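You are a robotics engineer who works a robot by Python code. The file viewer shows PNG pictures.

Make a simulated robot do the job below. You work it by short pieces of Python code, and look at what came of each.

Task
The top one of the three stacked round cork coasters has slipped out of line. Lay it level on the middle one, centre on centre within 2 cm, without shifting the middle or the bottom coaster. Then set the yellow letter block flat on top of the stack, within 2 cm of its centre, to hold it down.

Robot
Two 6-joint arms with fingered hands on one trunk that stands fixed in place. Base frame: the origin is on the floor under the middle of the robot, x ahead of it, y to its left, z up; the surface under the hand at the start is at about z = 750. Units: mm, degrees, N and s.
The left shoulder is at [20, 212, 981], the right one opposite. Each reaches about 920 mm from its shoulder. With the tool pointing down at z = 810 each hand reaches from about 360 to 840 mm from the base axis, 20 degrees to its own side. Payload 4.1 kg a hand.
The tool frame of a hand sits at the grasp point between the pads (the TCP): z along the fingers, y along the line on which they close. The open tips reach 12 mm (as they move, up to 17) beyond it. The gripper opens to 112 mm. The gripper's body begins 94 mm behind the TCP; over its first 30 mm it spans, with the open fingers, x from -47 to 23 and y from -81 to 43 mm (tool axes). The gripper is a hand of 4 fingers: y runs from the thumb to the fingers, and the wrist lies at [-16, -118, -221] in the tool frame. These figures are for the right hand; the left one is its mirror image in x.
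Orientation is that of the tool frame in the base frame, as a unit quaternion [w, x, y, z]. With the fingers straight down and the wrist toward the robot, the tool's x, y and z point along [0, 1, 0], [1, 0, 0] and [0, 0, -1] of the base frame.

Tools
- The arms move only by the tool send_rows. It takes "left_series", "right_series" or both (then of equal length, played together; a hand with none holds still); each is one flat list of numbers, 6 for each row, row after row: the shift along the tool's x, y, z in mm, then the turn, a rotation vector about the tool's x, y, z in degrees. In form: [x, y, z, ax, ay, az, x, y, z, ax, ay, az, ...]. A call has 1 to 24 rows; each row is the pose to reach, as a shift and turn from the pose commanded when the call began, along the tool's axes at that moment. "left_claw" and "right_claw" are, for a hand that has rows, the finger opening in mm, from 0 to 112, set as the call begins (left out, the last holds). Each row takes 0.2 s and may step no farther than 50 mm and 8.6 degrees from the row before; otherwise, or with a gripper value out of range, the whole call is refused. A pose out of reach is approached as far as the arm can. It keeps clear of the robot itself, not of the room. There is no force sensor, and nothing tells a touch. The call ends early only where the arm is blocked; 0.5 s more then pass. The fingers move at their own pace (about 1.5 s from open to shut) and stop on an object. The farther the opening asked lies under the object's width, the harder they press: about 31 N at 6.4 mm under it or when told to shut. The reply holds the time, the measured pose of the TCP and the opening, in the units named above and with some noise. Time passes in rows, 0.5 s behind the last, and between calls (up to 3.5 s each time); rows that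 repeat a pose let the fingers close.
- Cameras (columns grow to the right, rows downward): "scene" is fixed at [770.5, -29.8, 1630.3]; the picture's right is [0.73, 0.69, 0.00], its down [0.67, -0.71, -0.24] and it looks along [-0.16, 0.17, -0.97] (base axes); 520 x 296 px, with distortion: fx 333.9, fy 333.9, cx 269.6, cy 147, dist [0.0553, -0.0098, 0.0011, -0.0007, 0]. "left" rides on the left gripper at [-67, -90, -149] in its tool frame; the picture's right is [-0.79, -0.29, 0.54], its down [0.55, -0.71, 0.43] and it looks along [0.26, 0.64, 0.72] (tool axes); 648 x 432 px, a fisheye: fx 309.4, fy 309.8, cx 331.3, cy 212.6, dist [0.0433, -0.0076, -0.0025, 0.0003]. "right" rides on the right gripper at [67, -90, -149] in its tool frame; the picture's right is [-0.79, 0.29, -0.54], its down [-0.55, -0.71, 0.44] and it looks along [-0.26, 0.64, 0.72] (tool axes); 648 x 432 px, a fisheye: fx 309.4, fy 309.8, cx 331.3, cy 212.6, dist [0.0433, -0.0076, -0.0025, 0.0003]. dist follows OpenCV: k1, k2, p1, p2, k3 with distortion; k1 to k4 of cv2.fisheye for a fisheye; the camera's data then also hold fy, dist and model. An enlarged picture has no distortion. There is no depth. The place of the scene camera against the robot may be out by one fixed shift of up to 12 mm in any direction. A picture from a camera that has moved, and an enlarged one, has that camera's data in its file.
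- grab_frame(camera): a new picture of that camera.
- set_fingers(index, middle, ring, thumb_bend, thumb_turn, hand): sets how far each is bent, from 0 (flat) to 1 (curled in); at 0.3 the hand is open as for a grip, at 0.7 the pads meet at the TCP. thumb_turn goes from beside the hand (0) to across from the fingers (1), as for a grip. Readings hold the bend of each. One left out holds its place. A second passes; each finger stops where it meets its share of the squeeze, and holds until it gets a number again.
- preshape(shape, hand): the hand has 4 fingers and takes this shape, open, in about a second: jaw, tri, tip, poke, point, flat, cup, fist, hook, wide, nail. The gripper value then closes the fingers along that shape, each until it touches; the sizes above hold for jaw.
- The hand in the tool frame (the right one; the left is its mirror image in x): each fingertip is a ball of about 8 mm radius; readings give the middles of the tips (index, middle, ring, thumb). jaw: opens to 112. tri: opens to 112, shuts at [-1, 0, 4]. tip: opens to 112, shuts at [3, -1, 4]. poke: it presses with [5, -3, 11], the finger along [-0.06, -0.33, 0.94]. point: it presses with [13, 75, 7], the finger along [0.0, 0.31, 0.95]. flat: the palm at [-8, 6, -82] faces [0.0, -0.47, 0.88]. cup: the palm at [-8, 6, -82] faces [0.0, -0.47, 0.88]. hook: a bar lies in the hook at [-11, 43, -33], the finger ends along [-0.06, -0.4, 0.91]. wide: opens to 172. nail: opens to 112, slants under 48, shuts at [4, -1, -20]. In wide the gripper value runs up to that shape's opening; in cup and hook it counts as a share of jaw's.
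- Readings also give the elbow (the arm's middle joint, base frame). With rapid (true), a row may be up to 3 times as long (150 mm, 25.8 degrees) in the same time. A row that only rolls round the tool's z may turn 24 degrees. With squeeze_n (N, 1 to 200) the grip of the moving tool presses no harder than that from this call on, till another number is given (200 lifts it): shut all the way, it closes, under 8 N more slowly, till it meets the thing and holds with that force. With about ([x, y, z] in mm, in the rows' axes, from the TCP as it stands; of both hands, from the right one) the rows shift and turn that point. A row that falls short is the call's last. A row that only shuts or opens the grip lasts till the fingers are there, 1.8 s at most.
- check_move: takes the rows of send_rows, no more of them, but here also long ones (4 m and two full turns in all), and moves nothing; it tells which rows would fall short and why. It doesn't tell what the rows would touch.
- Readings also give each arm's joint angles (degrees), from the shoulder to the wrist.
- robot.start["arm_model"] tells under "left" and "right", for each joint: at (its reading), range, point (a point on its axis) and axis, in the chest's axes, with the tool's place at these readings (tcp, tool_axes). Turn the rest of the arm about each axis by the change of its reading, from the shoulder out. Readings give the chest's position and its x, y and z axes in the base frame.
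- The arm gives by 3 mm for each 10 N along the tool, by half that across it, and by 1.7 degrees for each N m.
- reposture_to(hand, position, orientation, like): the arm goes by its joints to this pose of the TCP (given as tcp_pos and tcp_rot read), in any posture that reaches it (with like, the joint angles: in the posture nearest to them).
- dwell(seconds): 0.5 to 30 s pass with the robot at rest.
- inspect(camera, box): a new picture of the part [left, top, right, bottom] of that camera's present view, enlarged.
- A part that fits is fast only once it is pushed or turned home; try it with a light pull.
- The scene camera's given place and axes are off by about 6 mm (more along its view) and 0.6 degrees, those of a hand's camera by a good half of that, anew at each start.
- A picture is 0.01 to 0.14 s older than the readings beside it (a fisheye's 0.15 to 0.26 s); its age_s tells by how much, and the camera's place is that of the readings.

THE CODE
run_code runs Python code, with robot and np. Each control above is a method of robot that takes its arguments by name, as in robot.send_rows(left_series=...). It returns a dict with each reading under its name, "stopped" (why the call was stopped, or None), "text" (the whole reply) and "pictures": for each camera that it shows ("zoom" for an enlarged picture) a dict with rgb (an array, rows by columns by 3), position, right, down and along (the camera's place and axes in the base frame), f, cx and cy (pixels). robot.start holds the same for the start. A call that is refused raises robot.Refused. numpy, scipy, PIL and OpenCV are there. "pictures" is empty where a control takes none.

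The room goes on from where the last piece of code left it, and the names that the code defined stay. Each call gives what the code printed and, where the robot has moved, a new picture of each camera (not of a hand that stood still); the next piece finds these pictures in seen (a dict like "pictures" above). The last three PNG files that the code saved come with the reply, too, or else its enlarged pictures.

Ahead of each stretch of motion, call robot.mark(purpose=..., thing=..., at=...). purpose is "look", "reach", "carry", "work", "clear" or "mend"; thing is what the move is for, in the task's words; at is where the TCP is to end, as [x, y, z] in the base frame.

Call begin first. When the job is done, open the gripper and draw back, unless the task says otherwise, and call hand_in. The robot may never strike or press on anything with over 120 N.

Request:
begin()

```text
The code runs in /workdir/runs/start0.
time: 0.0
left_tcp_pos: [491.8, 304.7, 945.0]
left_tcp_rot: [0.0, 0.643, 0.766, 0.0]
left_width: 111.5
left_shape: jaw
left_bend: [0.3, 0.3, 0.3, 0.3, 0.97]
left_fingertips: [[-12.3, 62.8, 4.5], [11.1, 64.3, 3.9], [34.4, 63.8, 0.3], [0.2, -64.4, 1.8]]
left_joint angles: [3.9, 9.9, 0.0, 131.0, -94.6, 19.4, 87.0]
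left_elbow: [117.9, 345.6, 1316.0]
right_tcp_pos: [641.6, -184.6, 955.8]
right_tcp_rot: [0.0, 0.643, 0.766, 0.001]
right_width: 111.3
right_shape: jaw
right_bend: [0.3, 0.3, 0.3, 0.3, 0.97]
right_fingertips: [[12.2, 62.8, 3.6], [-11.0, 64.0, 3.9], [-34.5, 64.6, -0.7], [-0.2, -64.1, 1.6]]
right_joint angles: [-11.8, 33.5, 0.0, 92.4, -42.7, 25.5, 29.6]
right_elbow: [251.9, -267.5, 1270.2]
chest position: [0.3, -0.2, 980.6]
chest axes: [[1.0, 0.0, 0.0], [0.0, 1.0, 0.0], [0.0, 0.0, 1.0]]
at 0 s; pictures: scene, right, left
```

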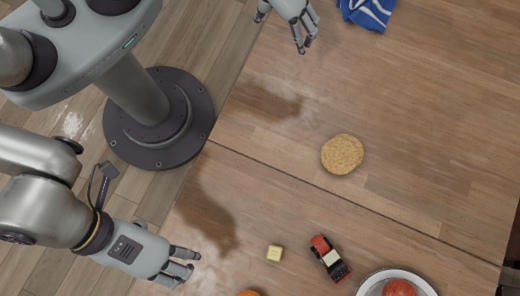

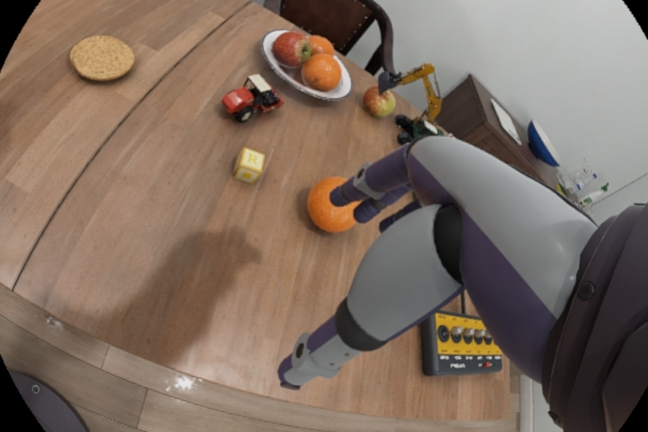

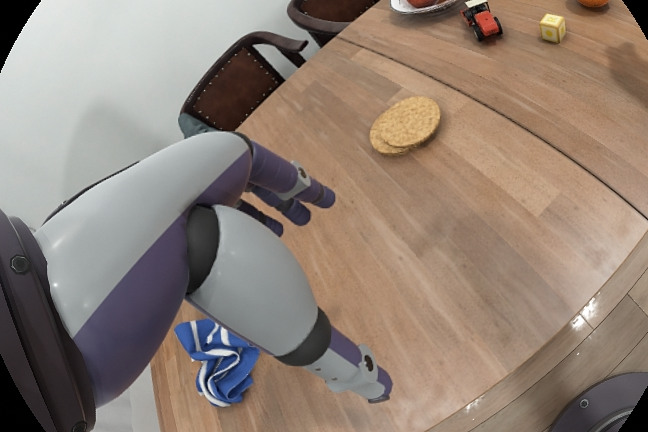

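```python
import numpy as np, cv2, json
from PIL import Image
S=robot.start
print(S.keys())
for k,v in S['pictures'].items():
    print(k,{a:(b if a!='rgb' else b.shape) for a,b in v.items()})
print(S['arm_model'])
z1=robot.inspect(camera='scene',box=[305,125,380,185])
z2=robot.inspect(camera='left',box=[355,80,455,170])
z3=robot.inspect(camera='right',box=[55,20,150,95])
for z in (z1,z2,z3):
    print({a:(b if a!='rgb' else b.shape) for a,b in z['pictures']['zoom'].items()})
```

```text
dict_keys(['stopped', 'text', 'time', 'left_tcp_pos', 'left_tcp_rot', 'left_width', 'left_shape', 'left_bend', 'left_fingertips', 'left_joint angles', 'left_elbow', 'right_tcp_pos', 'right_tcp_rot', 'right_width', 'right_shape', 'right_bend', 'right_fingertips', 'right_joint angles', 'right_elbow', 'chest position', 'chest axes', 'pictures', 'arm_model'])
scene {'position': array([ 770.5,  -29.8, 1630.3]), 'right': array([0.7264, 0.6872, 0.    ]), 'down': array([ 0.6675, -0.7055, -0.238 ]), 'along': array([-0.1636,  0.1729, -0.9713]), 'f': 333.9, 'cx': 269.6, 'cy': 147.0, 'fy': 333.9, 'dist': array([ 0.0553, -0.0098,  0.0011, -0.0007,  0.    ]), 'model': 'radial', 'age_s': 0.032, 'rgb': (296, 520, 3)}
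right {'position': array([ 542.6, -133.1, 1104.8]), 'right': array([ 0.4206, -0.7297,  0.5391]), 'down': array([-0.6033, -0.6688, -0.4346]), 'along': array([ 0.6777, -0.1423, -0.7215]), 'f': 309.4, 'cx': 331.3, 'cy': 212.6, 'fy': 309.8, 'dist': array([ 0.0433, -0.0076, -0.0025,  0.0003]), 'model': 'fisheye', 'age_s': 0.195, 'rgb': (432, 648, 3)}
left {'position': array([ 416.1,  223.1, 1094. ]), 'right': array([-0.1442, -0.8303, -0.5383]), 'down': array([-0.7955,  0.4208, -0.4359]), 'along': array([ 0.5885,  0.3653, -0.7212]), 'f': 309.4, 'cx': 331.3, 'cy': 212.6, 'fy': 309.8, 'dist': array([ 0.0433, -0.0076, -0.0025,  0.0003]), 'model': 'fisheye', 'age_s': 0.242, 'rgb': (432, 648, 3)}
{'left': {'at': [3.91, 9.89, 0.0, 130.96, -94.56, 19.4, 86.96], 'range': [[-129.0, 129.0], [-84.0, 118.0], [0.0, 0.0], [2.0, 147.0], [-164.0, 164.0], [-115.0, 115.0], [-172.0, 172.0]], 'point': [[20.0, 156.6, -151.4], [20.0, 211.9, 0.0], [39.1, 250.9, 102.9], [119.5, 341.9, 336.3], [204.2, 331.3, 290.4], [373.1, 300.2, 186.1], [414.5, 307.5, 130.1]], 'axis': [[0.0, 0.3429, 0.9394], [-0.0681, 0.9372, -0.3421], [0.0, 0.0, 0.0], [-0.0681, 0.9372, -0.3421], [-0.63, 0.2255, 0.7432], [0.7766, 0.1908, 0.6005], [-0.5921, -0.1046, 0.799]], 'slides': [False, False, False, False, False, False, False], 'tcp': [492.2, 304.5, -35.4], 'tool_axes': [[-0.1738, 0.9848, 0.0001], [0.9848, 0.1738, -0.0007], [-0.0007, 0.0, -1.0]]}, 'right': {'at': [-11.77, 33.54, 0.0, 92.42, -42.73, 25.55, 29.6], 'range': [[-129.0, 129.0], [-84.0, 118.0], [0.0, 0.0], [2.0, 147.0], [-164.0, 164.0], [-115.0, 115.0], [-172.0, 172.0]], 'point': [[20.0, -156.6, -151.4], [20.0, -211.9, 0.0], [80.4, -232.0, 91.8], [251.0, -266.2, 289.1], [343.0, -240.2, 273.8], [528.1, -221.4, 197.9], [569.6, -214.1, 142.0]], 'axis': [[0.0, 0.3429, -0.9394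], [-0.204, 0.9196, 0.3357], [0.0, 0.0, 0.0], [-0.204, 0.9196, 0.3357], [0.7925, 0.3564, -0.4949], [-0.5398, 0.7876, -0.2972], [0.5926, 0.1048, -0.7987]], 'slides': [False, False, False, False, False, False, False], 'tcp': [641.7, -184.6, -23.5], 'tool_axes': [[-0.174, 0.9847, 0.0001], [0.9848, 0.174, 0.0], [-0.0001, 0.0, -1.0]]}}
{'position': array([ 770.5,  -29.8, 1630.3]), 'right': array([0.7264, 0.6872, 0.    ]), 'down': array([ 0.6675, -0.7055, -0.238 ]), 'along': array([-0.1636,  0.1729, -0.9713]), 'f': 1645.9, 'cx': -98.0, 'cy': 108.3, 'age_s': 0.032, 'rgb': (295, 520, 3)}
{'position': array([ 416.1,  223.1, 1094. ]), 'right': array([-0.1442, -0.8303, -0.5383]), 'down': array([-0.7955,  0.4208, -0.4359]), 'along': array([ 0.5885,  0.3653, -0.7212]), 'f': 1762.4, 'cx': -136.4, 'cy': 865.9, 'age_s': 0.242, 'rgb': (648, 648, 3)}
{'position': array([ 542.6, -133.1, 1104.8]), 'right': array([ 0.4206, -0.7297,  0.5391]), 'down': array([-0.6033, -0.6688, -0.4346]), 'along': array([ 0.6777, -0.1423, -0.7215]), 'f': 868.0, 'cx': 1243.5, 'cy': 949.8, 'age_s': 0.195, 'rgb': (648, 648, 3)}
at 0 s; pictures: 002_zoom.png, 003_zoom.png, 004_zoom.png
```

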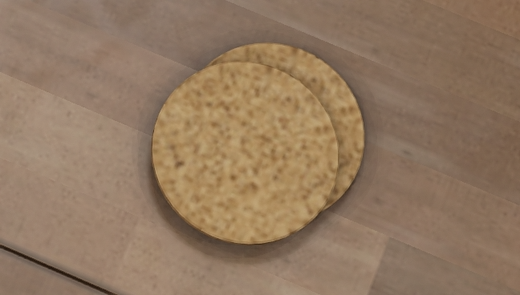

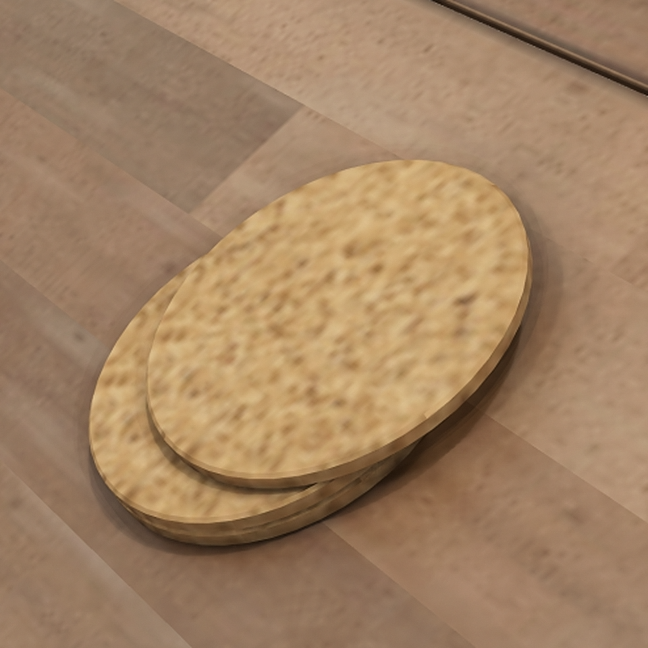

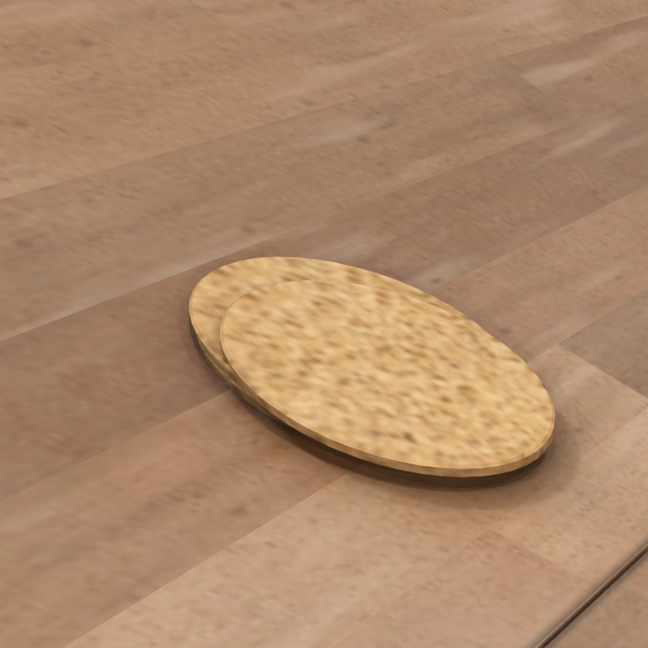

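```python
Z={'s':z1['pictures']['zoom'],'l':z2['pictures']['zoom'],'r':z3['pictures']['zoom']}
def ray(c,u,v):
    if c.get('model')=='fisheye':
        K=np.array([[c['f'],0,c['cx']],[0,c['fy'],c['cy']],[0,0,1]])
        p=cv2.fisheye.undistortPoints(np.array([[[u,v]]],float),K,np.array(c['dist']))[0,0]
    elif c.get('model')=='radial':
        K=np.array([[c['f'],0,c['cx']],[0,c['fy'],c['cy']],[0,0,1]])
        p=cv2.undistortPoints(np.array([[[u,v]]],float),K,np.array(c['dist']))[0,0]
    else:
        p=[(u-c['cx'])/c['f'],(v-c['cy'])/c['f']]
    d=c['right']*p[0]+c['down']*p[1]+c['along']
    return d/np.linalg.norm(d)
def hit(c,u,v,z):
    d=ray(c,u,v); return c['position']+d*(z-c['position'][2])/d[2]
def proj(c,P):
    P=np.atleast_2d(P)-c['position']
    X=np.stack([P@c['right'],P@c['down'],P@c['along']],1)
    if c.get('model')=='fisheye':
        K=np.array([[c['f'],0,c['cx']],[0,c['fy'],c['cy']],[0,0,1]])
        return cv2.fisheye.projectPoints(X[None].astype(float),np.zeros(3),np.zeros(3),K,np.array(c['dist']))[0][0]
    if c.get('model')=='radial':
        K=np.array([[c['f'],0,c['cx']],[0,c['fy'],c['cy']],[0,0,1]])
        return cv2.projectPoints(X.astype(float),np.zeros(3),np.zeros(3),K,np.array(c['dist']))[0][:,0]
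    return np.stack([X[:,0]/X[:,2]*c['f']+c['cx'],X[:,1]/X[:,2]*c['f']+c['cy']],1)
def circ(P):
    P=np.array(P)[:,:2]
    A=np.c_[2*P,np.ones(len(P))]; b=(P**2).sum(1)
    s=np.linalg.lstsq(A,b,rcond=None)[0]
    r=np.sqrt(s[2]+s[0]**2+s[1]**2)
    return s[:2],r,np.std(np.linalg.norm(P-s[:2],axis=1))
top={'s':[(152,150),(245,243),(338,155),(240,62),(180,87),(310,90),(318,213),(178,215)],
 'l':[(147,380),(420,160),(528,250),(270,479),(175,445),(425,413),(300,190),(200,265),(500,185),(500,340)],
 'r':[(221,330),(554,415),(470,468),(310,280),(290,418),(380,454),(245,298),(520,365),(240,375)]}
mid={'s':[(265,43),(364,130),(225,52),(330,65),(350,182),(330,207)],
 'l':[(90,420),(200,523),(125,497),(110,350),(160,292),(280,503),(350,473)],
 'r':[(190,305),(280,257),(220,267),(340,263),(205,350)]}
for z in (755,760,765,770,775):
    print(z)
    for k in 'slr':
        print('  ',k,[np.round(x,1) for x in circ([hit(Z[k],u,v,z) for u,v in top[k]])],[np.round(x,1) for x in circ([hit(Z[k],u,v,z-6) for u,v in mid[k]])])
b1=robot.inspect(camera='scene',box=[250,233,300,273])['pictures']['zoom']
b2=robot.inspect(camera='left',box=[522,0,582,60])['pictures']['zoom']
b3=robot.inspect(camera='right',box=[215,130,285,200])['pictures']['zoom']
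```

```text
755
   s [array([775.5, 236.5]), np.float64(50.6), np.float64(0.5)] [array([778.5, 257. ]), np.float64(50.9), np.float64(0.4)]
   l [array([789.2, 230.3]), np.float64(51.3), np.float64(0.7)] [array([792.4, 250.5]), np.float64(51.9), np.float64(0.7)]
   r [array([786.8, 235.8]), np.float64(49.8), np.float64(0.9)] [array([792.1, 253. ]), np.float64(53.4), np.float64(0.2)]
760
   s [array([775.4, 235. ]), np.float64(50.3), np.float64(0.5)] [array([778.4, 255.3]), np.float64(50.6), np.float64(0.4)]
   l [array([783.7, 230.2]), np.float64(50.5), np.float64(0.7)] [array([787. , 250.1]), np.float64(51.1), np.float64(0.7)]
   r [array([783.3, 230.6]), np.float64(49.1), np.float64(0.8)] [array([788.6, 247.6]), np.float64(52.6), np.float64(0.2)]
765
   s [array([775.4, 233.5]), np.float64(50.0), np.float64(0.5)] [array([778.4, 253.7]), np.float64(50.3), np.float64(0.4)]
   l [array([778.2, 230.1]), np.float64(49.8), np.float64(0.7)] [array([781.5, 249.7]), np.float64(50.4), np.float64(0.7)]
   r [array([779.8, 225.3]), np.float64(48.4), np.float64(0.8)] [array([785.1, 242.1]), np.float64(51.9), np.float64(0.2)]
770
   s [array([775.4, 231.9]), np.float64(49.7), np.float64(0.5)] [array([778.3, 252.1]), np.float64(50.0), np.float64(0.4)]
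   l [array([772.7, 230. ]), np.float64(49.0), np.float64(0.7)] [array([776. , 249.3]), np.float64(49.6), np.float64(0.7)]
   r [array([776.3, 220. ]), np.float64(47.6), np.float64(0.8)] [array([781.6, 236.7]), np.float64(51.1), np.float64(0.2)]
775
   s [array([775.3, 230.4]), np.float64(49.4), np.float64(0.5)] [array([778.3, 250.4]), np.float64(49.8), np.float64(0.4)]
   l [array([767.2, 229.9]), np.float64(48.3), np.float64(0.6)] [array([770.6, 248.9]), np.float64(48.9), np.float64(0.7)]
   r [array([772.8, 214.7]), np.float64(46.9), np.float64(0.8)] [array([778.1, 231.3]), np.float64(50.4), np.float64(0.2)]
at 0 s; pictures: 005_zoom.png, 006_zoom.png, 007_zoom.png
```

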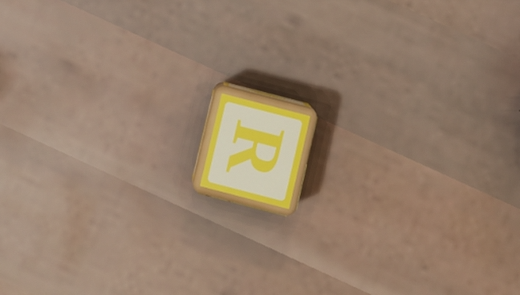

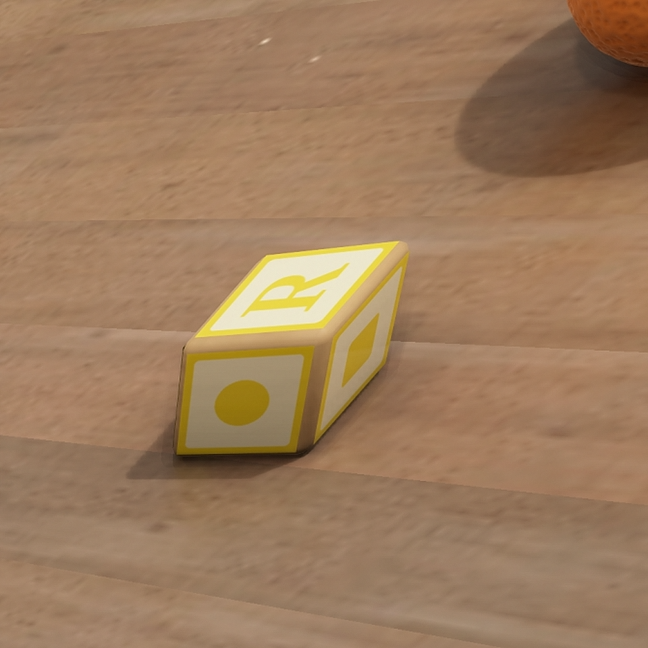

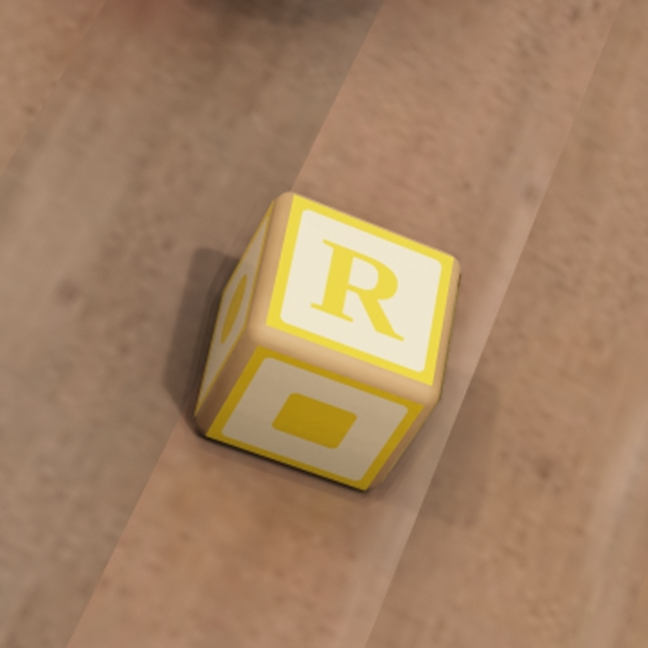

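```python
def tri(obs):
    A=np.zeros((3,3));b=np.zeros(3)
    for c,u,v in obs:
        d=ray(c,u,v);M=np.eye(3)-np.outer(d,d);A+=M;b+=M@c['position']
    P=np.linalg.solve(A,b)
    res=[np.linalg.norm(np.cross(P-c['position'],ray(c,u,v))) for c,u,v in obs]
    return P,np.round(res,1)
# yellow frame's outer corners on top face: R top-left, top-right, bottom-right, bottom-left
cs=[(311,116),(290,209),(200,187),(221,93)]
cl=[(266,256),(399,240),(324,328),(196,337)]
cr=[(294,195),(455,257),(432,385),(266,324)]
print('which left order?')
for sh in range(4):
    print(sh,[tri([(b1,*cs[i]),(b2,*cl[(i+sh)%4]),(b3,*cr[i])]) for i in range(4)])
for z in (775,780,785,790):
    for nm,c,pts in (('s',b1,cs),('l',b2,cl),('r',b3,cr)):
        P=np.array([hit(c,u,v,z) for u,v in pts])
        e=np.roll(P,-1,0)-P
        print(z,nm,P.mean(0).round(1),np.linalg.norm(e,axis=1).round(1),np.degrees(np.arctan2(e[:,1],e[:,0])).round(0))
```

```text
which left order?
0 [(array([816.55806957, -48.96973036, 798.43289889]), array([8.9, 7.5, 3.9])), (array([828.13742631, -76.2877081 , 786.41943151]), array([12.7, 18.9,  7.2])), (array([817.96367278, -81.2934178 , 769.54286554]), array([5.7, 5.7, 6.1])), (array([804.49499515, -52.66293444, 785.30356397]), array([ 8.7, 15.9,  8.5]))]
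1 [(array([807.74129537, -54.91838767, 800.70382515]), array([19.3, 22.4,  4.2])), (array([834.99954339, -72.89354772, 770.76100154]), array([ 5.8, 16.3, 11.9])), (array([825.51523917, -74.42373576, 770.57668195]), array([15.8, 21.7,  8.4])), (array([798.78305485, -56.57031526, 799.00039714]), array([ 2.2, 12.1, 10.6]))]
2 [(array([814.03848765, -51.21496961, 785.76261668]), array([12.7, 18.8,  7.2])), (array([844.14756828, -66.31004065, 769.72037602]), array([5.7, 6. , 6.2])), (array([819.35189674, -78.0879202 , 784.80781273]), array([ 8.7, 16. ,  8.2])), (array([791.2604624 , -62.67045838, 799.65263366]), array([8. , 6.6, 3.6]))]
3 [(array([822.89729847, -44.87755753, 784.33073389]), array([2.6, 1.5, 1.6])), (array([837.31542201, -70.1507697 , 784.39544454]), array([2.3, 1.5, 1.3])), (array([811.6304496 , -84.48761176, 785.00253734]), array([1.7, 1.4, 0.9])), (array([797.05015163, -59.16157622, 784.90385569]), array([2. , 1.4, 1.6]))]
775 s [818.  -62.9 775. ] [29.8 30.  30.1 30.3] [ -60. -150.  120.   30.]
775 l [828.4 -74.5 775. ] [29.8 30.7 30.1 29.9] [-149.  120.   29.  -60.]
775 r [826.5 -63.6 775. ] [29.7 29.6 29.4 29.3] [ -60. -151.  119.   29.]
780 s [817.8 -62.7 780. ] [29.6 29.8 30.  30.2] [ -60. -150.  120.   30.]
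780 l [821.9 -69.8 780. ] [29.3 30.3 29.7 29.4] [-149.  120.   29.  -60.]
780 r [822.2 -64.7 780. ] [29.2 29.2 29.  28.8] [ -60. -151.  119.   29.]
785 s [817.5 -62.5 785. ] [29.4 29.7 29.8 30. ] [ -60. -150.  120.   30.]
785 l [815.4 -65.1 785. ] [28.9 29.8 29.2 29. ] [-149.  120.   29.  -60.]
785 r [817.9 -65.8 785. ] [28.8 28.7 28.5 28.4] [ -60. -151.  119.   29.]
790 s [817.2 -62.3 790. ] [29.3 29.5 29.6 29.8] [ -60. -150.  120.   30.]
790 l [809.  -60.5 790. ] [28.4 29.3 28.7 28.5] [-149.  120.   29.  -60.]
790 r [813.6 -66.8 790. ] [28.3 28.3 28.1 27.9] [ -60. -151.  119.   29.]
at 0 s; pictures: none, as the robot has not moved
```

```python
th=np.linspace(0,2*np.pi,200)
def ring(c,r,z): return np.c_[c[0]+r*np.cos(th),c[1]+r*np.sin(th),np.full_like(th,z)]
def overlay(c,curves,name,scale=2,dots=True):
    im=cv2.resize(np.ascontiguousarray(c['rgb']),None,fx=scale,fy=scale,interpolation=cv2.INTER_CUBIC)
    for P,col in curves:
        for u,v in proj(c,P):
            if abs(u)<5000 and abs(v)<5000: cv2.circle(im,(int((u+.5)*scale),int((v+.5)*scale)),1,col,-1)
    Image.fromarray(im).save(name)
l2=robot.inspect(camera='left',box=[368,125,418,165])['pictures']['zoom']
Image.fromarray(cv2.resize(l2['rgb'],None,fx=1.5,fy=1.5)).save('a.png')
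overlay(Z['l'],[(ring((778.2,230.1),49.8,765),(255,0,0)),(ring((778.2,230.1),49.8,760),(0,0,255)),(ring((780.5,249.6),50.1,760),(0,255,0)),(ring((780.5,249.6),50.1,755),(0,255,255)),(ring((780.5,249.6),50.1,750),(255,255,255))],'o1.png')
```

```text
at 0 s; pictures: a.png, o1.png
```

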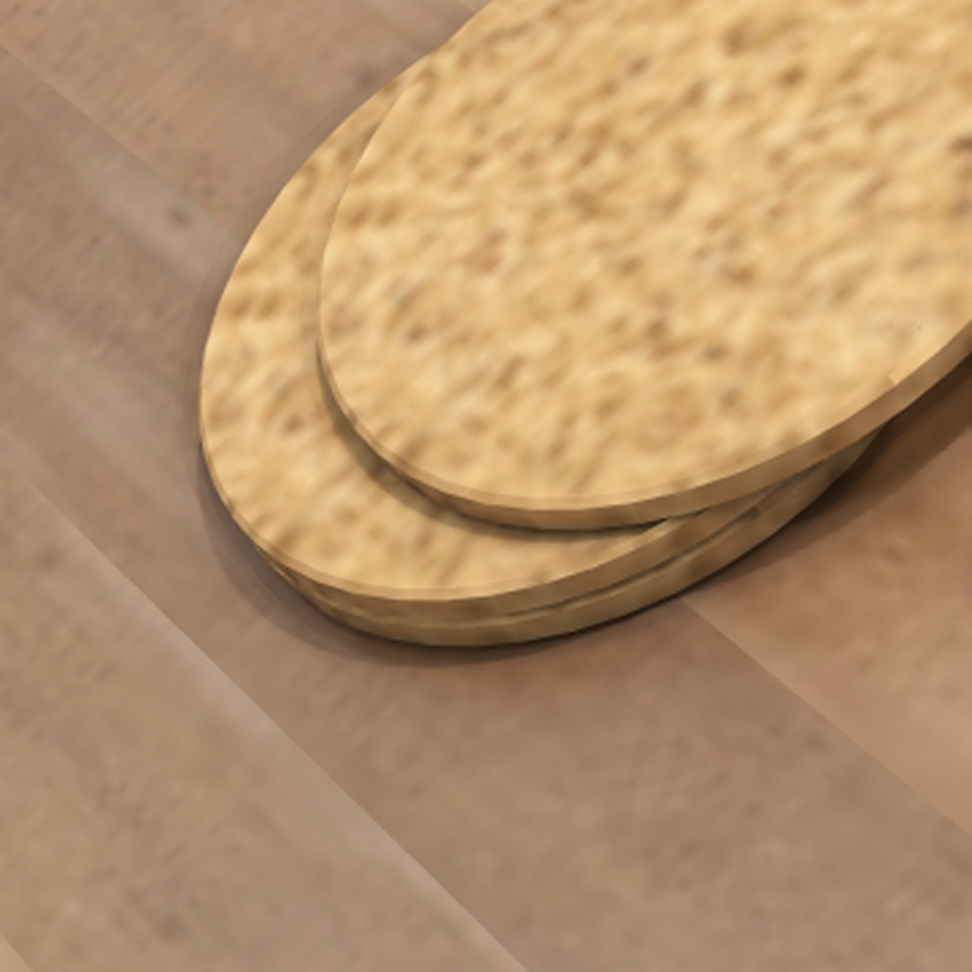

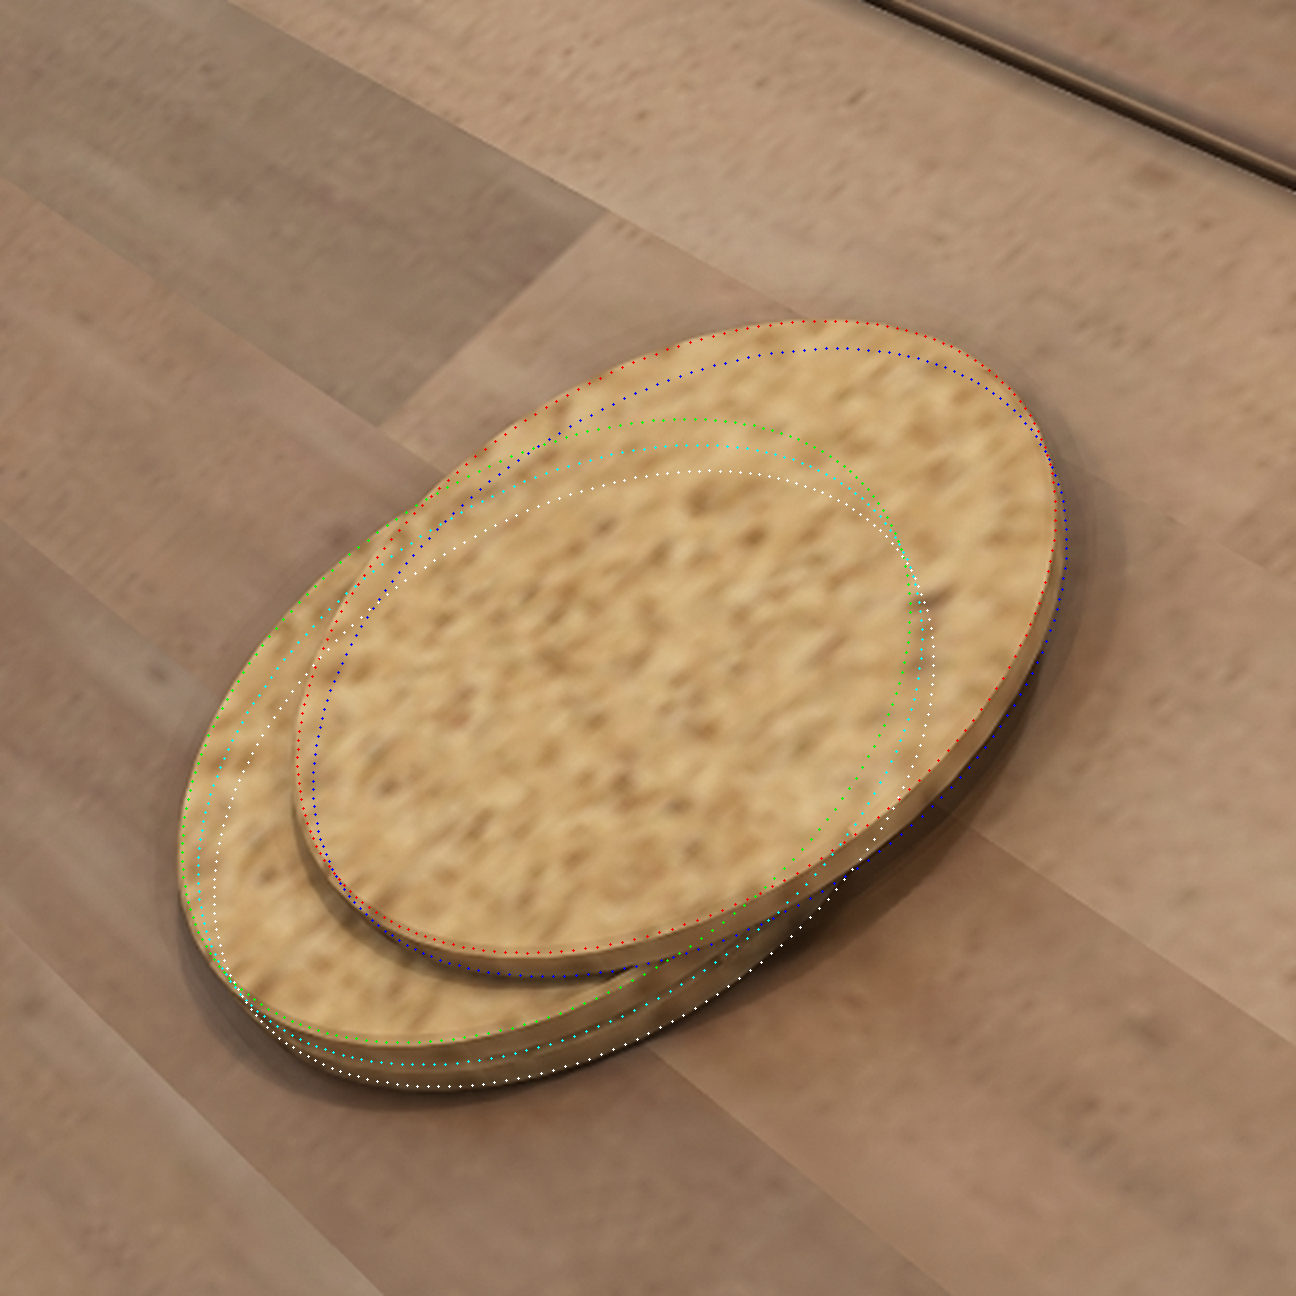

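```python
from scipy.spatial.transform import Rotation as Rot, Slerp
from scipy.optimize import least_squares
AM=S['arm_model']; CH=np.array(S['chest position'])
def fk(side,q,pts=False):
    m=AM[side]; R=np.eye(3); t=np.zeros(3); P=[]
    for i in range(7):
        a=np.array(m['axis'][i]); p=np.array(m['point'][i])
        P.append(R@p+t+CH)
        if np.linalg.norm(a)<.5: continue
        Ri=Rot.from_rotvec(a/np.linalg.norm(a)*np.radians(q[i]-m['at'][i])).as_matrix()
        t=R@(p-Ri@p)+t; R=R@Ri
    pos=R@np.array(m['tcp'])+t+CH; Rt=R@np.array(m['tool_axes']).T
    return (pos,Rt,np.array(P)) if pts else (pos,Rt)
def ik(side,pos,R,q0=None):
    m=AM[side]; q0=np.array(m['at'] if q0 is None else q0,float); idx=[0,1,3,4,5,6]
    lo=np.array([m['range'][i][0] for i in idx]);hi=np.array([m['range'][i][1] for i in idx])
    def f(x):
        q=np.zeros(7);q[idx]=x;p,Rr=fk(side,q)
        return np.r_[p-pos,200*Rot.from_matrix(Rr@R.T).as_rotvec()]
    s=least_squares(f,np.clip(q0[idx],lo+.01,hi-.01),bounds=(lo,hi),max_nfev=60)
    q=np.zeros(7);q[idx]=s.x
    return q,np.linalg.norm(s.fun)
def ori(yaw,lx=0,ly=0):
    # yaw: heading of tool y; lx: fingers lean toward +y tool ; ly: fingers lean toward +x tool
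    c,s=np.cos(np.radians(yaw)),np.sin(np.radians(yaw))
    R0=np.array([[-s,c,0],[c,s,0],[0,0,-1.]]).T
    return R0@Rot.from_euler('y',ly,degrees=True).as_matrix()@Rot.from_euler('x',-lx,degrees=True).as_matrix()
print(ori(0,20,0)[:,2],ori(0,0,20)[:,2])
B=np.array([817,-65,770.]); C=np.array([779.5,250,785.])
for side,yaws in (('left',(30,-60)),('right',(30,-60,120))):
  for yaw in yaws:
    for lx in (0,10,20,30):
      out=[]
      for ly in (-45,-30,-15,0,15,30,45):
        q,e=ik(side,B,ori(yaw,lx,ly)); out.append(f"{ly}:{'--' if e>1 else int(q[3])}")
      print('block',side,yaw,lx,out)
```

```text
[ 0.34202014  0.         -0.93969262] [ 0.          0.34202014 -0.93969262]
block left 30 0 ['-45:--', '-30:--', '-15:--', '0:--', '15:--', '30:--', '45:--']
block left 30 10 ['-45:--', '-30:46', '-15:--', '0:--', '15:--', '30:--', '45:--']
block left 30 20 ['-45:--', '-30:48', '-15:--', '0:--', '15:--', '30:--', '45:--']
block left 30 30 ['-45:--', '-30:43', '-15:--', '0:--', '15:--', '30:--', '45:--']
block left -60 0 ['-45:--', '-30:--', '-15:--', '0:--', '15:--', '30:--', '45:44']
block left -60 10 ['-45:--', '-30:--', '-15:--', '0:--', '15:--', '30:--', '45:--']
block left -60 20 ['-45:--', '-30:--', '-15:--', '0:--', '15:--', '30:43', '45:53']
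block left -60 30 ['-45:--', '-30:--', '-15:--', '0:--', '15:--', '30:44', '45:55']
block right 30 0 ['-45:47', '-30:29', '-15:--', '0:--', '15:--', '30:--', '45:--']
block right 30 10 ['-45:61', '-30:59', '-15:45', '0:--', '15:--', '30:--', '45:--']
block right 30 20 ['-45:65', '-30:43', '-15:--', '0:57', '15:28', '30:--', '45:--']
block right 30 30 ['-45:63', '-30:62', '-15:63', '0:62', '15:57', '30:45', '45:--']
block right -60 0 ['-45:--', '-30:--', '-15:--', '0:--', '15:--', '30:48', '45:39']
block right -60 10 ['-45:--', '-30:--', '-15:--', '0:--', '15:--', '30:44', '45:33']
block right -60 20 ['-45:--', '-30:--', '-15:--', '0:--', '15:--', '30:--', '45:19']
block right -60 30 ['-45:--', '-30:--', '-15:--', '0:--', '15:--', '30:--', '45:--']
block right 120 0 ['-45:--', '-30:--', '-15:--', '0:--', '15:--', '30:--', '45:--']
block right 120 10 ['-45:--', '-30:--', '-15:--', '0:--', '15:--', '30:--', '45:--']
block right 120 20 ['-45:--', '-30:--', '-15:--', '0:--', '15:--', '30:--', '45:--']
block right 120 30 ['-45:--', '-30:--', '-15:--', '0:--', '15:--', '30:--', '45:--']
at 0 s; pictures: none, as the robot has not moved
```

```python
for side,yaws in (('left',(-60,-30,0,30)),('right',(0,30,60,90))):
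  for yaw in yaws:
    for lx in (0,10,20,30,40):
      out=[]
      for ly in (-45,-30,-15,0,15,30,45):
        q,e=ik(side,C,ori(yaw,lx,ly)); out.append(f"{ly}:{'--' if e>1 else int(q[3])}")
      print('stack',side,yaw,lx,out)
sc=S['pictures']['scene']
for nm,(u,v,z) in dict(tractor1=(318,240,790),tractor2=(342,278,790),orange=(248,296,800),plate=(398,268,770),cloth=(370,25,760)).items(): print(nm,hit(sc,u,v,z).round())
rc=S['pictures']['right']
print('orange',hit(rc,335,205,787).round(),'tractor',hit(rc,225,100,780).round(),hit(rc,280,100,770).round())
```

```text
stack left -60 0 ['-45:--', '-30:--', '-15:--', '0:--', '15:--', '30:62', '45:76']
stack left -60 10 ['-45:--', '-30:--', '-15:--', '0:--', '15:--', '30:68', '45:82']
stack left -60 20 ['-45:--', '-30:--', '-15:--', '0:--', '15:--', '30:65', '45:79']
stack left -60 30 ['-45:--', '-30:--', '-15:--', '0:--', '15:--', '30:58', '45:72']
stack left -60 40 ['-45:--', '-30:--', '-15:--', '0:--', '15:--', '30:42', '45:58']
stack left -30 0 ['-45:--', '-30:--', '-15:--', '0:--', '15:48', '30:74', '45:79']
stack left -30 10 ['-45:--', '-30:--', '-15:--', '0:47', '15:73', '30:--', '45:--']
stack left -30 20 ['-45:--', '-30:--', '-15:47', '0:68', '15:77', '30:--', '45:--']
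stack left -30 30 ['-45:--', '-30:48', '-15:64', '0:75', '15:81', '30:84', '45:--']
stack left -30 40 ['-45:53', '-30:62', '-15:70', '0:77', '15:82', '30:85', '45:88']
stack left 0 0 ['-45:--', '-30:29', '-15:--', '0:50', '15:58', '30:58', '45:54']
stack left 0 10 ['-45:61', '-30:68', '-15:72', '0:74', '15:75', '30:74', '45:71']
stack left 0 20 ['-45:75', '-30:77', '-15:--', '0:--', '15:80', '30:81', '45:80']
stack left 0 30 ['-45:81', '-30:81', '-15:--', '0:--', '15:--', '30:--', '45:84']
stack left 0 40 ['-45:84', '-30:84', '-15:--', '0:--', '15:--', '30:--', '45:--']
stack left 30 0 ['-45:75', '-30:73', '-15:69', '0:52', '15:--', '30:--', '45:--']
stack left 30 10 ['-45:75', '-30:--', '-15:79', '0:71', '15:56', '30:--', '45:--']
stack left 30 20 ['-45:78', '-30:--', '-15:84', '0:79', '15:70', '30:57', '45:31']
stack left 30 30 ['-45:--', '-30:--', '-15:87', '0:83', '15:78', '30:70', '45:59']
stack left 30 40 ['-45:--', '-30:--', '-15:87', '0:85', '15:81', '30:76', '45:70']
stack right 0 0 ['-45:--', '-30:--', '-15:--', '0:--', '15:--', '30:--', '45:--']
stack right 0 10 ['-45:--', '-30:--', '-15:--', '0:--', '15:--', '30:--', '45:--']
stack right 0 20 ['-45:--', '-30:--', '-15:--', '0:--', '15:--', '30:--', '45:--']
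stack right 0 30 ['-45:--', '-30:--', '-15:--', '0:--', '15:--', '30:--', '45:--']
stack right 0 40 ['-45:--', '-30:--', '-15:--', '0:--', '15:--', '30:--', '45:--']
stack right 30 0 ['-45:--', '-30:--', '-15:--', '0:--', '15:--', '30:--', '45:--']
stack right 30 10 ['-45:--', '-30:--', '-15:--', '0:--', '15:--', '30:--', '45:--']
stack right 30 20 ['-45:--', '-30:--', '-15:--', '0:--', '15:--', '30:--', '45:--']
stack right 30 30 ['-45:--', '-30:--', '-15:--', '0:--', '15:--', '30:--', '45:--']
stack right 30 40 ['-45:--', '-30:--', '-15:--', '0:--', '15:--', '30:--', '45:--']
stack right 60 0 ['-45:--', '-30:--', '-15:--', '0:--', '15:--', '30:--', '45:--']
stack right 60 10 ['-45:--', '-30:--', '-15:--', '0:--', '15:--', '30:--', '45:--']
stack right 60 20 ['-45:--', '-30:--', '-15:--', '0:--', '15:--', '30:--', '45:--']
stack right 60 30 ['-45:23', '-30:--', '-15:--', '0:--', '15:--', '30:--', '45:--']
stack right 60 40 ['-45:--', '-30:--', '-15:--', '0:--', '15:--', '30:--', '45:--']
stack right 90 0 ['-45:--', '-30:--', '-15:--', '0:--', '15:--', '30:--', '45:--']
stack right 90 10 ['-45:--', '-30:--', '-15:--', '0:--', '15:--', '30:--', '45:--']
stack right 90 20 ['-45:--', '-30:--', '-15:--', '0:--', '15:--', '30:--', '45:--']
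stack right 90 30 ['-45:--', '-30:--', '-15:--', '0:--', '15:--', '30:--', '45:--']
stack right 90 40 ['-45:--', '-30:--', '-15:--', '0:--', '15:--', '30:--', '45:--']
tractor1 [873.  32. 790.]
tractor2 [969.   7. 790.]
orange [ 836. -170.  800.]
plate [1056.  118.  770.]
cloth [585. 592. 760.]
orange [ 857. -194.  787.] tractor [871.  36. 780.] [973. -10. 770.]
at 0 s; pictures: none, as the robot has not moved
```

```python
import time
seeds=[[0,50,0,60,a,b,c] for a,b,c in ((-90,30,90),(90,30,-90),(0,40,0),(0,-40,0),(-90,-30,90),(90,-30,-90))]
def ikall(side,pos,R):
    out=[]
    for s in seeds:
        q,e=ik(side,pos,R,s)
        if e<1 and not any(np.abs(q-o).max()<3 for o in out): out.append(q)
    return out
t=time.time()
for yaw,lys in ((30,(-20,-25,-30,-35,-40,-50)),(-60,(20,25,30,35,40,50))):
    for lx in (0,5,10,15):
        for ly in lys:
            o=ikall('left',B,ori(yaw,lx,ly))
            if o: print(yaw,lx,ly,[np.round(q).astype(int).tolist() for q in o])
print(time.time()-t)
```

```text
30 0 -35 [[-18, 85, 0, 45, -81, 21, 122]]
30 0 -40 [[-14, 82, 0, 53, -107, 16, 149], [-11, 88, 0, 22, 147, -24, -110]]
30 0 -50 [[-9, 84, 0, 34, 139, -8, -96]]
30 5 -30 [[-20, 87, 0, 41, -82, 29, 120]]
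30 5 -35 [[-17, 84, 0, 51, -102, 24, 142], [-14, 91, 0, 14, 136, -32, -103]]
30 5 -40 [[-14, 82, 0, 55, -120, 21, 162], [-13, 87, 0, 25, 128, -23, -91]]
30 5 -50 [[-13, 84, 0, 33, 105, -13, -61]]
30 10 -25 [[-23, 93, 0, 29, -77, 38, 111]]
30 10 -30 [[-20, 86, 0, 47, -97, 32, 136]]
30 10 -35 [[-17, 84, 0, 53, -112, 29, 153], [-16, 90, 0, 18, 121, -31, -87]]
30 10 -40 [[-15, 83, 0, 57, -125, 28, 168], [-16, 87, 0, 26, 111, -25, -73]]
30 10 -50 [[-17, 85, 0, 35, 85, -19, -39]]
30 15 -25 [[-22, 91, 0, 39, -93, 39, 128]]
30 15 -30 [[-20, 87, 0, 48, -106, 36, 145], [-19, 98, 0, 2, 121, -40, -95]]
30 15 -35 [[-18, 85, 0, 54, -118, 35, 159], [-19, 90, 0, 20, 108, -33, -74]]
30 15 -40 [[-16, 84, 0, 57, -128, 34, 171], [-19, 88, 0, 27, 98, -29, -60]]
30 15 -50 [[-19, 86, 0, 35, 75, -26, -28]]
-60 0 50 [[-17, 86, 0, 48, -125, 15, 48]]
-60 5 40 [[-17, 85, 0, 46, -89, 6, 18]]
-60 5 50 [[-13, 85, 0, 47, -151, 10, 71]]
-60 15 30 [[-8, 92, 0, 23, -146, -23, 79]]
-60 15 35 [[-14, 83, 0, 49, -80, -7, 11], [-18, 90, 0, 19, 10, 21, -76]]
-60 15 40 [[-18, 83, 0, 48, -41, -5, -30], [-19, 86, 0, 31, 12, 11, -81]]
-60 15 50 [[-20, 84, 0, 44, 6, -6, -83]]
42.562926054000854
at 0 s; pictures: none, as the robot has not moved
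```

```python
def q2R(q): return Rot.from_quat([q[1],q[2],q[3],q[0]]).as_matrix()
def track(wps,q0,n=8):
    q=np.array(q0,float)
    for (p0,R0),(p1,R1) in zip(wps[:-1],wps[1:]):
        sl=Slerp([0,1],Rot.from_matrix([R0,R1])); worst=0; mx=0
        for s in np.linspace(0,1,n+1)[1:]:
            qn,e=ik('left',np.array(p0)+(np.array(p1)-p0)*s,sl(s).as_matrix(),q); worst=max(worst,e); mx=max(mx,np.abs(qn-q).max()); q=qn
        print('  ->',np.round(p1),np.round(q).astype(int),'err',round(worst,1),'maxstep',round(mx))
    return q
p0=np.array(S['left_tcp_pos']);R0=q2R(S['left_tcp_rot'])
for yaw,lx,ly in ((10,8,0),(0,8,0),(10,12,0)):
    Rp=ori(yaw,lx,ly);Rb=ori(30,0,-36)
    print(yaw,lx,ly)
    track([(p0,R0),([772,160,800],Rp),([772,160,767],Rp),([775,190,767],Rp),([772,170,820],Rp),([795,-27,830],Rb),([817,-65,772],Rb),([805,-40,830],Rb),([779,250,820],Rb),([779,250,787],Rb),([750,300,870],Rb)],S['left_joint angles'])
```

```text
10 8 0
  -> [772 160 800] [  -5   62    0   76 -100   25   97] err 0.0 maxstep 11
  -> [772 160 767] [  -3   65    0   76 -107   25  104] err 0.0 maxstep 1
  -> [775 190 767] [  -1   64    0   75 -108   23  102] err 0.0 maxstep 0
  -> [772 170 820] [ -5  60   0  76 -96  25  92] err 0.0 maxstep 2
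  -> [795 -27 830] [ -14   69    0   68 -104   18  144] err 0.0 maxstep 8
  -> [817 -65 772] [-17  84   0  48 -86  20 127] err 0.0 maxstep 4
  -> [805 -40 830] [-16  73   0  61 -93  19 134] err 0.0 maxstep 2
  -> [779 250 820] [  14   57    0   71 -151   -4  172] err 7.5 maxstep 11
  -> [779 250 787] [  14   61    0   69 -152   -3  172] err 12.0 maxstep 0
  -> [750 300 870] [  7  48   0  76 -20   6  45] err 11.9 maxstep 108
0 8 0
  -> [772 160 800] [  -3   61    0   76 -102   16   90] err 0.0 maxstep 11
  -> [772 160 767] [   0   64    0   76 -113   16  100] err 0.0 maxstep 1
  -> [775 190 767] [   2   63    0   75 -113   14   97] err 0.0 maxstep 0
  -> [772 170 820] [ -3  59   0  76 -95  16  83] err 0.0 maxstep 2
  -> [795 -27 830] [ -14   69    0   68 -104   18  144] err 0.0 maxstep 8
  -> [817 -65 772] [-17  84   0  48 -86  20 127] err 0.0 maxstep 4
  -> [805 -40 830] [-16  73   0  61 -93  19 134] err 0.0 maxstep 2
  -> [779 250 820] [  14   57    0   71 -151   -4  172] err 7.5 maxstep 11
  -> [779 250 787] [  14   61    0   69 -152   -3  172] err 12.0 maxstep 0
  -> [750 300 870] [  7  48   0  76 -20   6  45] err 11.9 maxstep 108
10 12 0
  -> [772 160 800] [  -3   61    0   80 -117   26  112] err 0.0 maxstep 13
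  -> [772 160 767] [  -2   64    0   79 -123   26  118] err 0.0 maxstep 1
  -> [775 190 767] [   1   63    0   78 -125   24  117] err 0.0 maxstep 0
  -> [772 170 820] [  -4   59    0   80 -113   25  108] err 0.0 maxstep 2
  -> [795 -27 830] [ -14   69    0   68 -104   18  144] err 0.0 maxstep 6
  -> [817 -65 772] [-17  84   0  48 -86  20 127] err 0.0 maxstep 4
  -> [805 -40 830] [-16  73   0  61 -93  19 134] err 0.0 maxstep 2
  -> [779 250 820] [  14   57    0   71 -151   -4  172] err 7.5 maxstep 11
  -> [779 250 787] [  14   61    0   69 -152   -3  172] err 12.0 maxstep 0
  -> [750 300 870] [  7  48   0  76 -20   6  45] err 11.9 maxstep 108
at 0 s; pictures: none, as the robot has not moved
```

```python
for ly in (-33,-36):
  for yaw in (5,10,15,20,25,40,50):
    Rb=ori(30,0,ly);Rc=ori(yaw,0,ly)
    print(ly,yaw)
    track([([817,-65,772],Rb),([812,-50,825],Rb),([779,250,820],Rc),([779,250,787],Rc),([755,290,860],Rc)],[-17,84,0,48,-86,20,127],n=6)
```

```text
-33 5
  -> [812 -50 825] [-19  78   0  49 -71  25 112] err 0.0 maxstep 16
  -> [779 250 820] [ 8 70  0 27 18 45 -7] err 0.0 maxstep 58
  -> [779 250 787] [  9  73   0  27  19  43 -10] err 0.0 maxstep 1
  -> [755 290 860] [ 10  62   0  36  20  46 -11] err 0.0 maxstep 2
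-33 10
  -> [812 -50 825] [-19  78   0  49 -71  25 112] err 0.0 maxstep 16
  -> [779 250 820] [  17   63    0   55 -144  -27  149] err 0.0 maxstep 66
  -> [779 250 787] [  18   66    0   56 -138  -24  142] err 0.0 maxstep 1
  -> [755 290 860] [  20   56    0   60 -143  -29  147] err 0.0 maxstep 2
-33 15
  -> [812 -50 825] [-19  78   0  49 -71  25 112] err 0.0 maxstep 16
  -> [779 250 820] [  16   61    0   62 -140  -19  148] err 0.0 maxstep 64
  -> [779 250 787] [  16   63    0   64 -128  -16  136] err 0.0 maxstep 2
  -> [755 290 860] [  19   54    0   67 -140  -22  147] err 0.0 maxstep 2
-33 20
  -> [812 -50 825] [-19  78   0  49 -71  25 112] err 0.0 maxstep 16
  -> [779 250 820] [  15   59    0   68 -134  -11  146] err 0.0 maxstep 21
  -> [779 250 787] [ 12  61   0  73 -99  -7 113] err 0.0 maxstep 6
  -> [755 290 860] [  18   52    0   73 -136  -15  147] err 0.0 maxstep 8
-33 25
  -> [812 -50 825] [-19  78   0  49 -71  25 112] err 0.0 maxstep 16
  -> [779 250 820] [  13   57    0   73 -126   -5  143] err 1.4 maxstep 17
  -> [779 250 787] [  14   61    0   70 -128   -5  144] err 6.3 maxstep 1
  -> [755 290 860] [  16   50    0   78 -127   -7  142] err 0.0 maxstep 85
-33 40
  -> [812 -50 825] [-19  78   0  49 -71  25 112] err 0.0 maxstep 16
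  -> [779 250 820] [   9   56    0   80 -131   12  160] err 0.0 maxstep 18
  -> [779 250 787] [  11   59    0   78 -141   12  169] err 0.0 maxstep 2
  -> [755 290 860] [  12   48    0   86 -130    9  158] err 0.0 maxstep 3
-33 50
  -> [812 -50 825] [-19  78   0  49 -71  25 112] err 0.0 maxstep 16
  -> [779 250 820] [   6   56    0   83 -122   22  161] err 0.0 maxstep 19
  -> [779 250 787] [   8   59    0   82 -129   23  167] err 0.0 maxstep 1
  -> [755 290 860] [   9   48    0   89 -122   20  159] err 0.0 maxstep 2
-36 5
  -> [812 -50 825] [-18  76   0  55 -84  20 126] err 0.0 maxstep 2
  -> [779 250 820] [  18   68    0   45 -143  -37  147] err 0.0 maxstep 20
  -> [779 250 787] [  19   70    0   46 -139  -35  143] err 0.0 maxstep 1
  -> [755 290 860] [  21   60    0   52 -142  -39  145] err 0.0 maxstep 2
-36 10
  -> [812 -50 825] [-18  76   0  55 -84  20 126] err 0.0 maxstep 2
  -> [779 250 820] [  17   64    0   56 -137  -27  144] err 0.0 maxstep 25
  -> [779 250 787] [  18   66    0   57 -131  -25  137] err 0.0 maxstep 1
  -> [755 290 860] [  20   56    0   61 -137  -30  143] err 0.0 maxstep 2
-36 15
  -> [812 -50 825] [-18  76   0  55 -84  20 126] err 0.0 maxstep 2
  -> [779 250 820] [  16   61    0   65 -128  -19  139] err 3.1 maxstep 17
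  -> [779 250 787] [  16   63    0   66 -117  -16  127] err 0.0 maxstep 2
  -> [755 290 860] [  19   54    0   69 -131  -22  140] err 0.0 maxstep 2
-36 20
  -> [812 -50 825] [-18  76   0  55 -84  20 126] err 0.0 maxstep 2
  -> [779 250 820] [  13   58    0   73 -109  -10  124] err 2.7 maxstep 83
  -> [779 250 787] [ 12  61   0  73 -88  -9 103] err 0.0 maxstep 4
  -> [755 290 860] [  17   51    0   76 -120  -14  133] err 0.0 maxstep 6
-36 25
  -> [812 -50 825] [-18  76   0  55 -84  20 126] err 0.0 maxstep 2
  -> [779 250 820] [  8  57   0  76 -63  -2  85] err 6.0 maxstep 84
  -> [779 250 787] [  7  60   0  73 -47  -3  69] err 0.0 maxstep 4
  -> [755 290 860] [ 13  50   0  82 -92  -6 110] err 0.0 maxstep 11
-36 40
  -> [812 -50 825] [-18  76   0  55 -84  20 126] err 0.0 maxstep 2
  -> [779 250 820] [  11   56    0   79 -143   10  172] err 1.9 maxstep 18
  -> [779 250 787] [  12   59    0   77 -143   10  172] err 6.9 maxstep 1
  -> [755 290 860] [  14   48    0   84 -145    6  172] err 6.4 maxstep 2
-36 50
  -> [812 -50 825] [-18  76   0  55 -84  20 126] err 0.0 maxstep 2
  -> [779 250 820] [   8   55    0   84 -132   21  171] err 0.0 maxstep 18
  -> [779 250 787] [   9   59    0   82 -133   22  172] err 4.5 maxstep 1
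  -> [755 290 860] [  11   48    0   90 -133   18  170] err 3.8 maxstep 2
at 0 s; pictures: none, as the robot has not moved
```

```python
for ly in (-33,-35):
  for yaw in (55,60,65,70,80):
    Rb=ori(30,0,ly);Rc=ori(yaw,0,ly)
    print(ly,yaw)
    q,e=ik('left',[817,-65,771],Rb,[-17,84,0,48,-86,20,127]);print('   ',q.round(),round(e,1))
    track([([817,-65,771],Rb),([812,-50,825],Rb),([779,250,820],Rc),([779,250,787],Rc),([745,270,860],Rc)],q,n=8)
```

```text
-33 55
    [-19.  87.   0.  39. -69.  25. 109.] 0.0
  -> [812 -50 825] [-19  78   0  49 -71  25 112] err 0.0 maxstep 2
  -> [779 250 820] [   4   56    0   84 -117   27  161] err 0.0 maxstep 16
  -> [779 250 787] [   6   59    0   83 -123   28  167] err 0.0 maxstep 1
  -> [745 270 860] [   5   47    0   93 -120   27  163] err 0.0 maxstep 2
-33 60
    [-19.  87.   0.  39. -69.  25. 109.] 0.0
  -> [812 -50 825] [-19  78   0  49 -71  25 112] err 0.0 maxstep 2
  -> [779 250 820] [   2   57    0   84 -113   32  162] err 0.0 maxstep 17
  -> [779 250 787] [   4   60    0   83 -118   32  167] err 0.0 maxstep 1
  -> [745 270 860] [   3   48    0   93 -115   32  164] err 0.0 maxstep 2
-33 65
    [-19.  87.   0.  39. -69.  25. 109.] 0.0
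  -> [812 -50 825] [-19  78   0  49 -71  25 112] err 0.0 maxstep 2
  -> [779 250 820] [   0   58    0   83 -108   37  162] err 0.0 maxstep 18
  -> [779 250 787] [   2   61    0   82 -113   37  167] err 0.0 maxstep 1
  -> [745 270 860] [   1   49    0   93 -110   36  165] err 0.0 maxstep 2
-33 70
    [-19.  87.   0.  39. -69.  25. 109.] 0.0
  -> [812 -50 825] [-19  78   0  49 -71  25 112] err 0.0 maxstep 2
  -> [779 250 820] [  -2   59    0   81 -103   41  163] err 0.0 maxstep 18
  -> [779 250 787] [   0   62    0   81 -108   41  167] err 0.0 maxstep 1
  -> [745 270 860] [  -1   50    0   92 -105   41  165] err 0.0 maxstep 2
-33 80
    [-19.  87.   0.  39. -69.  25. 109.] 0.0
  -> [812 -50 825] [-19  78   0  49 -71  25 112] err 0.0 maxstep 2
  -> [779 250 820] [ -5  63   0  75 -93  50 163] err 0.0 maxstep 19
  -> [779 250 787] [ -4  66   0  75 -97  49 167] err 0.0 maxstep 1
  -> [745 270 860] [ -5  53   0  87 -96  49 166] err 0.0 maxstep 2
-35 55
    [-18.  85.   0.  45. -80.  21. 122.] 0.0
  -> [812 -50 825] [-18  76   0  54 -80  22 121] err 0.0 maxstep 1
  -> [779 250 820] [   5   56    0   85 -123   27  168] err 0.0 maxstep 15
  -> [779 250 787] [   7   59    0   84 -128   27  172] err 1.0 maxstep 1
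  -> [745 270 860] [   6   47    0   94 -126   26  170] err 0.9 maxstep 2
-35 60
    [-18.  85.   0.  45. -80.  21. 122.] 0.0
  -> [812 -50 825] [-18  76   0  54 -80  22 121] err 0.0 maxstep 1
  -> [779 250 820] [   3   57    0   85 -118   31  168] err 0.0 maxstep 16
  -> [779 250 787] [   5   60    0   84 -123   32  172] err 0.7 maxstep 1
  -> [745 270 860] [   4   48    0   95 -120   31  170] err 0.6 maxstep 2
-35 65
    [-18.  85.   0.  45. -80.  21. 122.] 0.0
  -> [812 -50 825] [-18  76   0  54 -80  22 121] err 0.0 maxstep 1
  -> [779 250 820] [   1   57    0   84 -113   36  168] err 0.0 maxstep 17
  -> [779 250 787] [   3   61    0   83 -117   36  172] err 0.5 maxstep 1
  -> [745 270 860] [   2   49    0   94 -115   36  170] err 0.5 maxstep 2
-35 70
    [-18.  85.   0.  45. -80.  21. 122.] 0.0
  -> [812 -50 825] [-18  76   0  54 -80  22 121] err 0.0 maxstep 1
  -> [779 250 820] [  -1   59    0   83 -108   40  168] err 0.0 maxstep 17
  -> [779 250 787] [   1   62    0   82 -112   40  172] err 0.3 maxstep 1
  -> [745 270 860] [   0   50    0   93 -110   40  170] err 0.3 maxstep 2
-35 80
    [-18.  85.   0.  45. -80.  21. 122.] 0.0
  -> [812 -50 825] [-18  76   0  54 -80  22 121] err 0.0 maxstep 1
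  -> [779 250 820] [ -4  62   0  78 -97  49 168] err 0.0 maxstep 18
  -> [779 250 787] [  -3   65    0   77 -101   48  171] err 0.0 maxstep 1
  -> [745 270 860] [  -4   53    0   89 -100   49  171] err 0.0 maxstep 2
at 0 s; pictures: none, as the robot has not moved
```

```python
robot.mark(purpose='reach',thing='top cork coaster',at=[773,160,767])
r=robot.preshape(shape='poke',hand='left')
print(r['text'])
```

```text
time: 1.6
left_tcp_pos: [491.7, 304.7, 945.1]
left_tcp_rot: [0.0, 0.643, 0.766, 0.0]
left_width: 0.0
left_shape: poke
left_bend: [0.74, 0.89, 0.89, 1.0, 0.85]
left_fingertips: [[-4.3, -8.4, -0.4], [11.2, -14.8, -30.9], [27.6, -18.2, -35.5], [-17.8, 3.8, -39.0]]
left_joint angles: [3.9, 9.9, 0.0, 131.0, -94.6, 19.4, 87.0]
left_elbow: [117.9, 345.6, 1316.0]
right_tcp_pos: [641.6, -184.6, 955.8]
right_tcp_rot: [0.0, 0.643, 0.766, 0.001]
right_width: 111.3
right_shape: jaw
right_bend: [0.3, 0.3, 0.3, 0.3, 0.97]
right_fingertips: [[12.2, 62.8, 3.6], [-11.0, 64.0, 3.9], [-34.5, 64.6, -0.7], [-0.2, -64.1, 1.6]]
right_joint angles: [-11.8, 33.5, 0.0, 92.4, -42.7, 25.5, 29.6]
right_elbow: [251.9, -267.5, 1270.2]
chest position: [0.3, -0.2, 980.6]
chest axes: [[1.0, 0.0, 0.0], [0.0, 1.0, 0.0], [0.0, 0.0, 1.0]]
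at 2 s; pictures: scene, left
```

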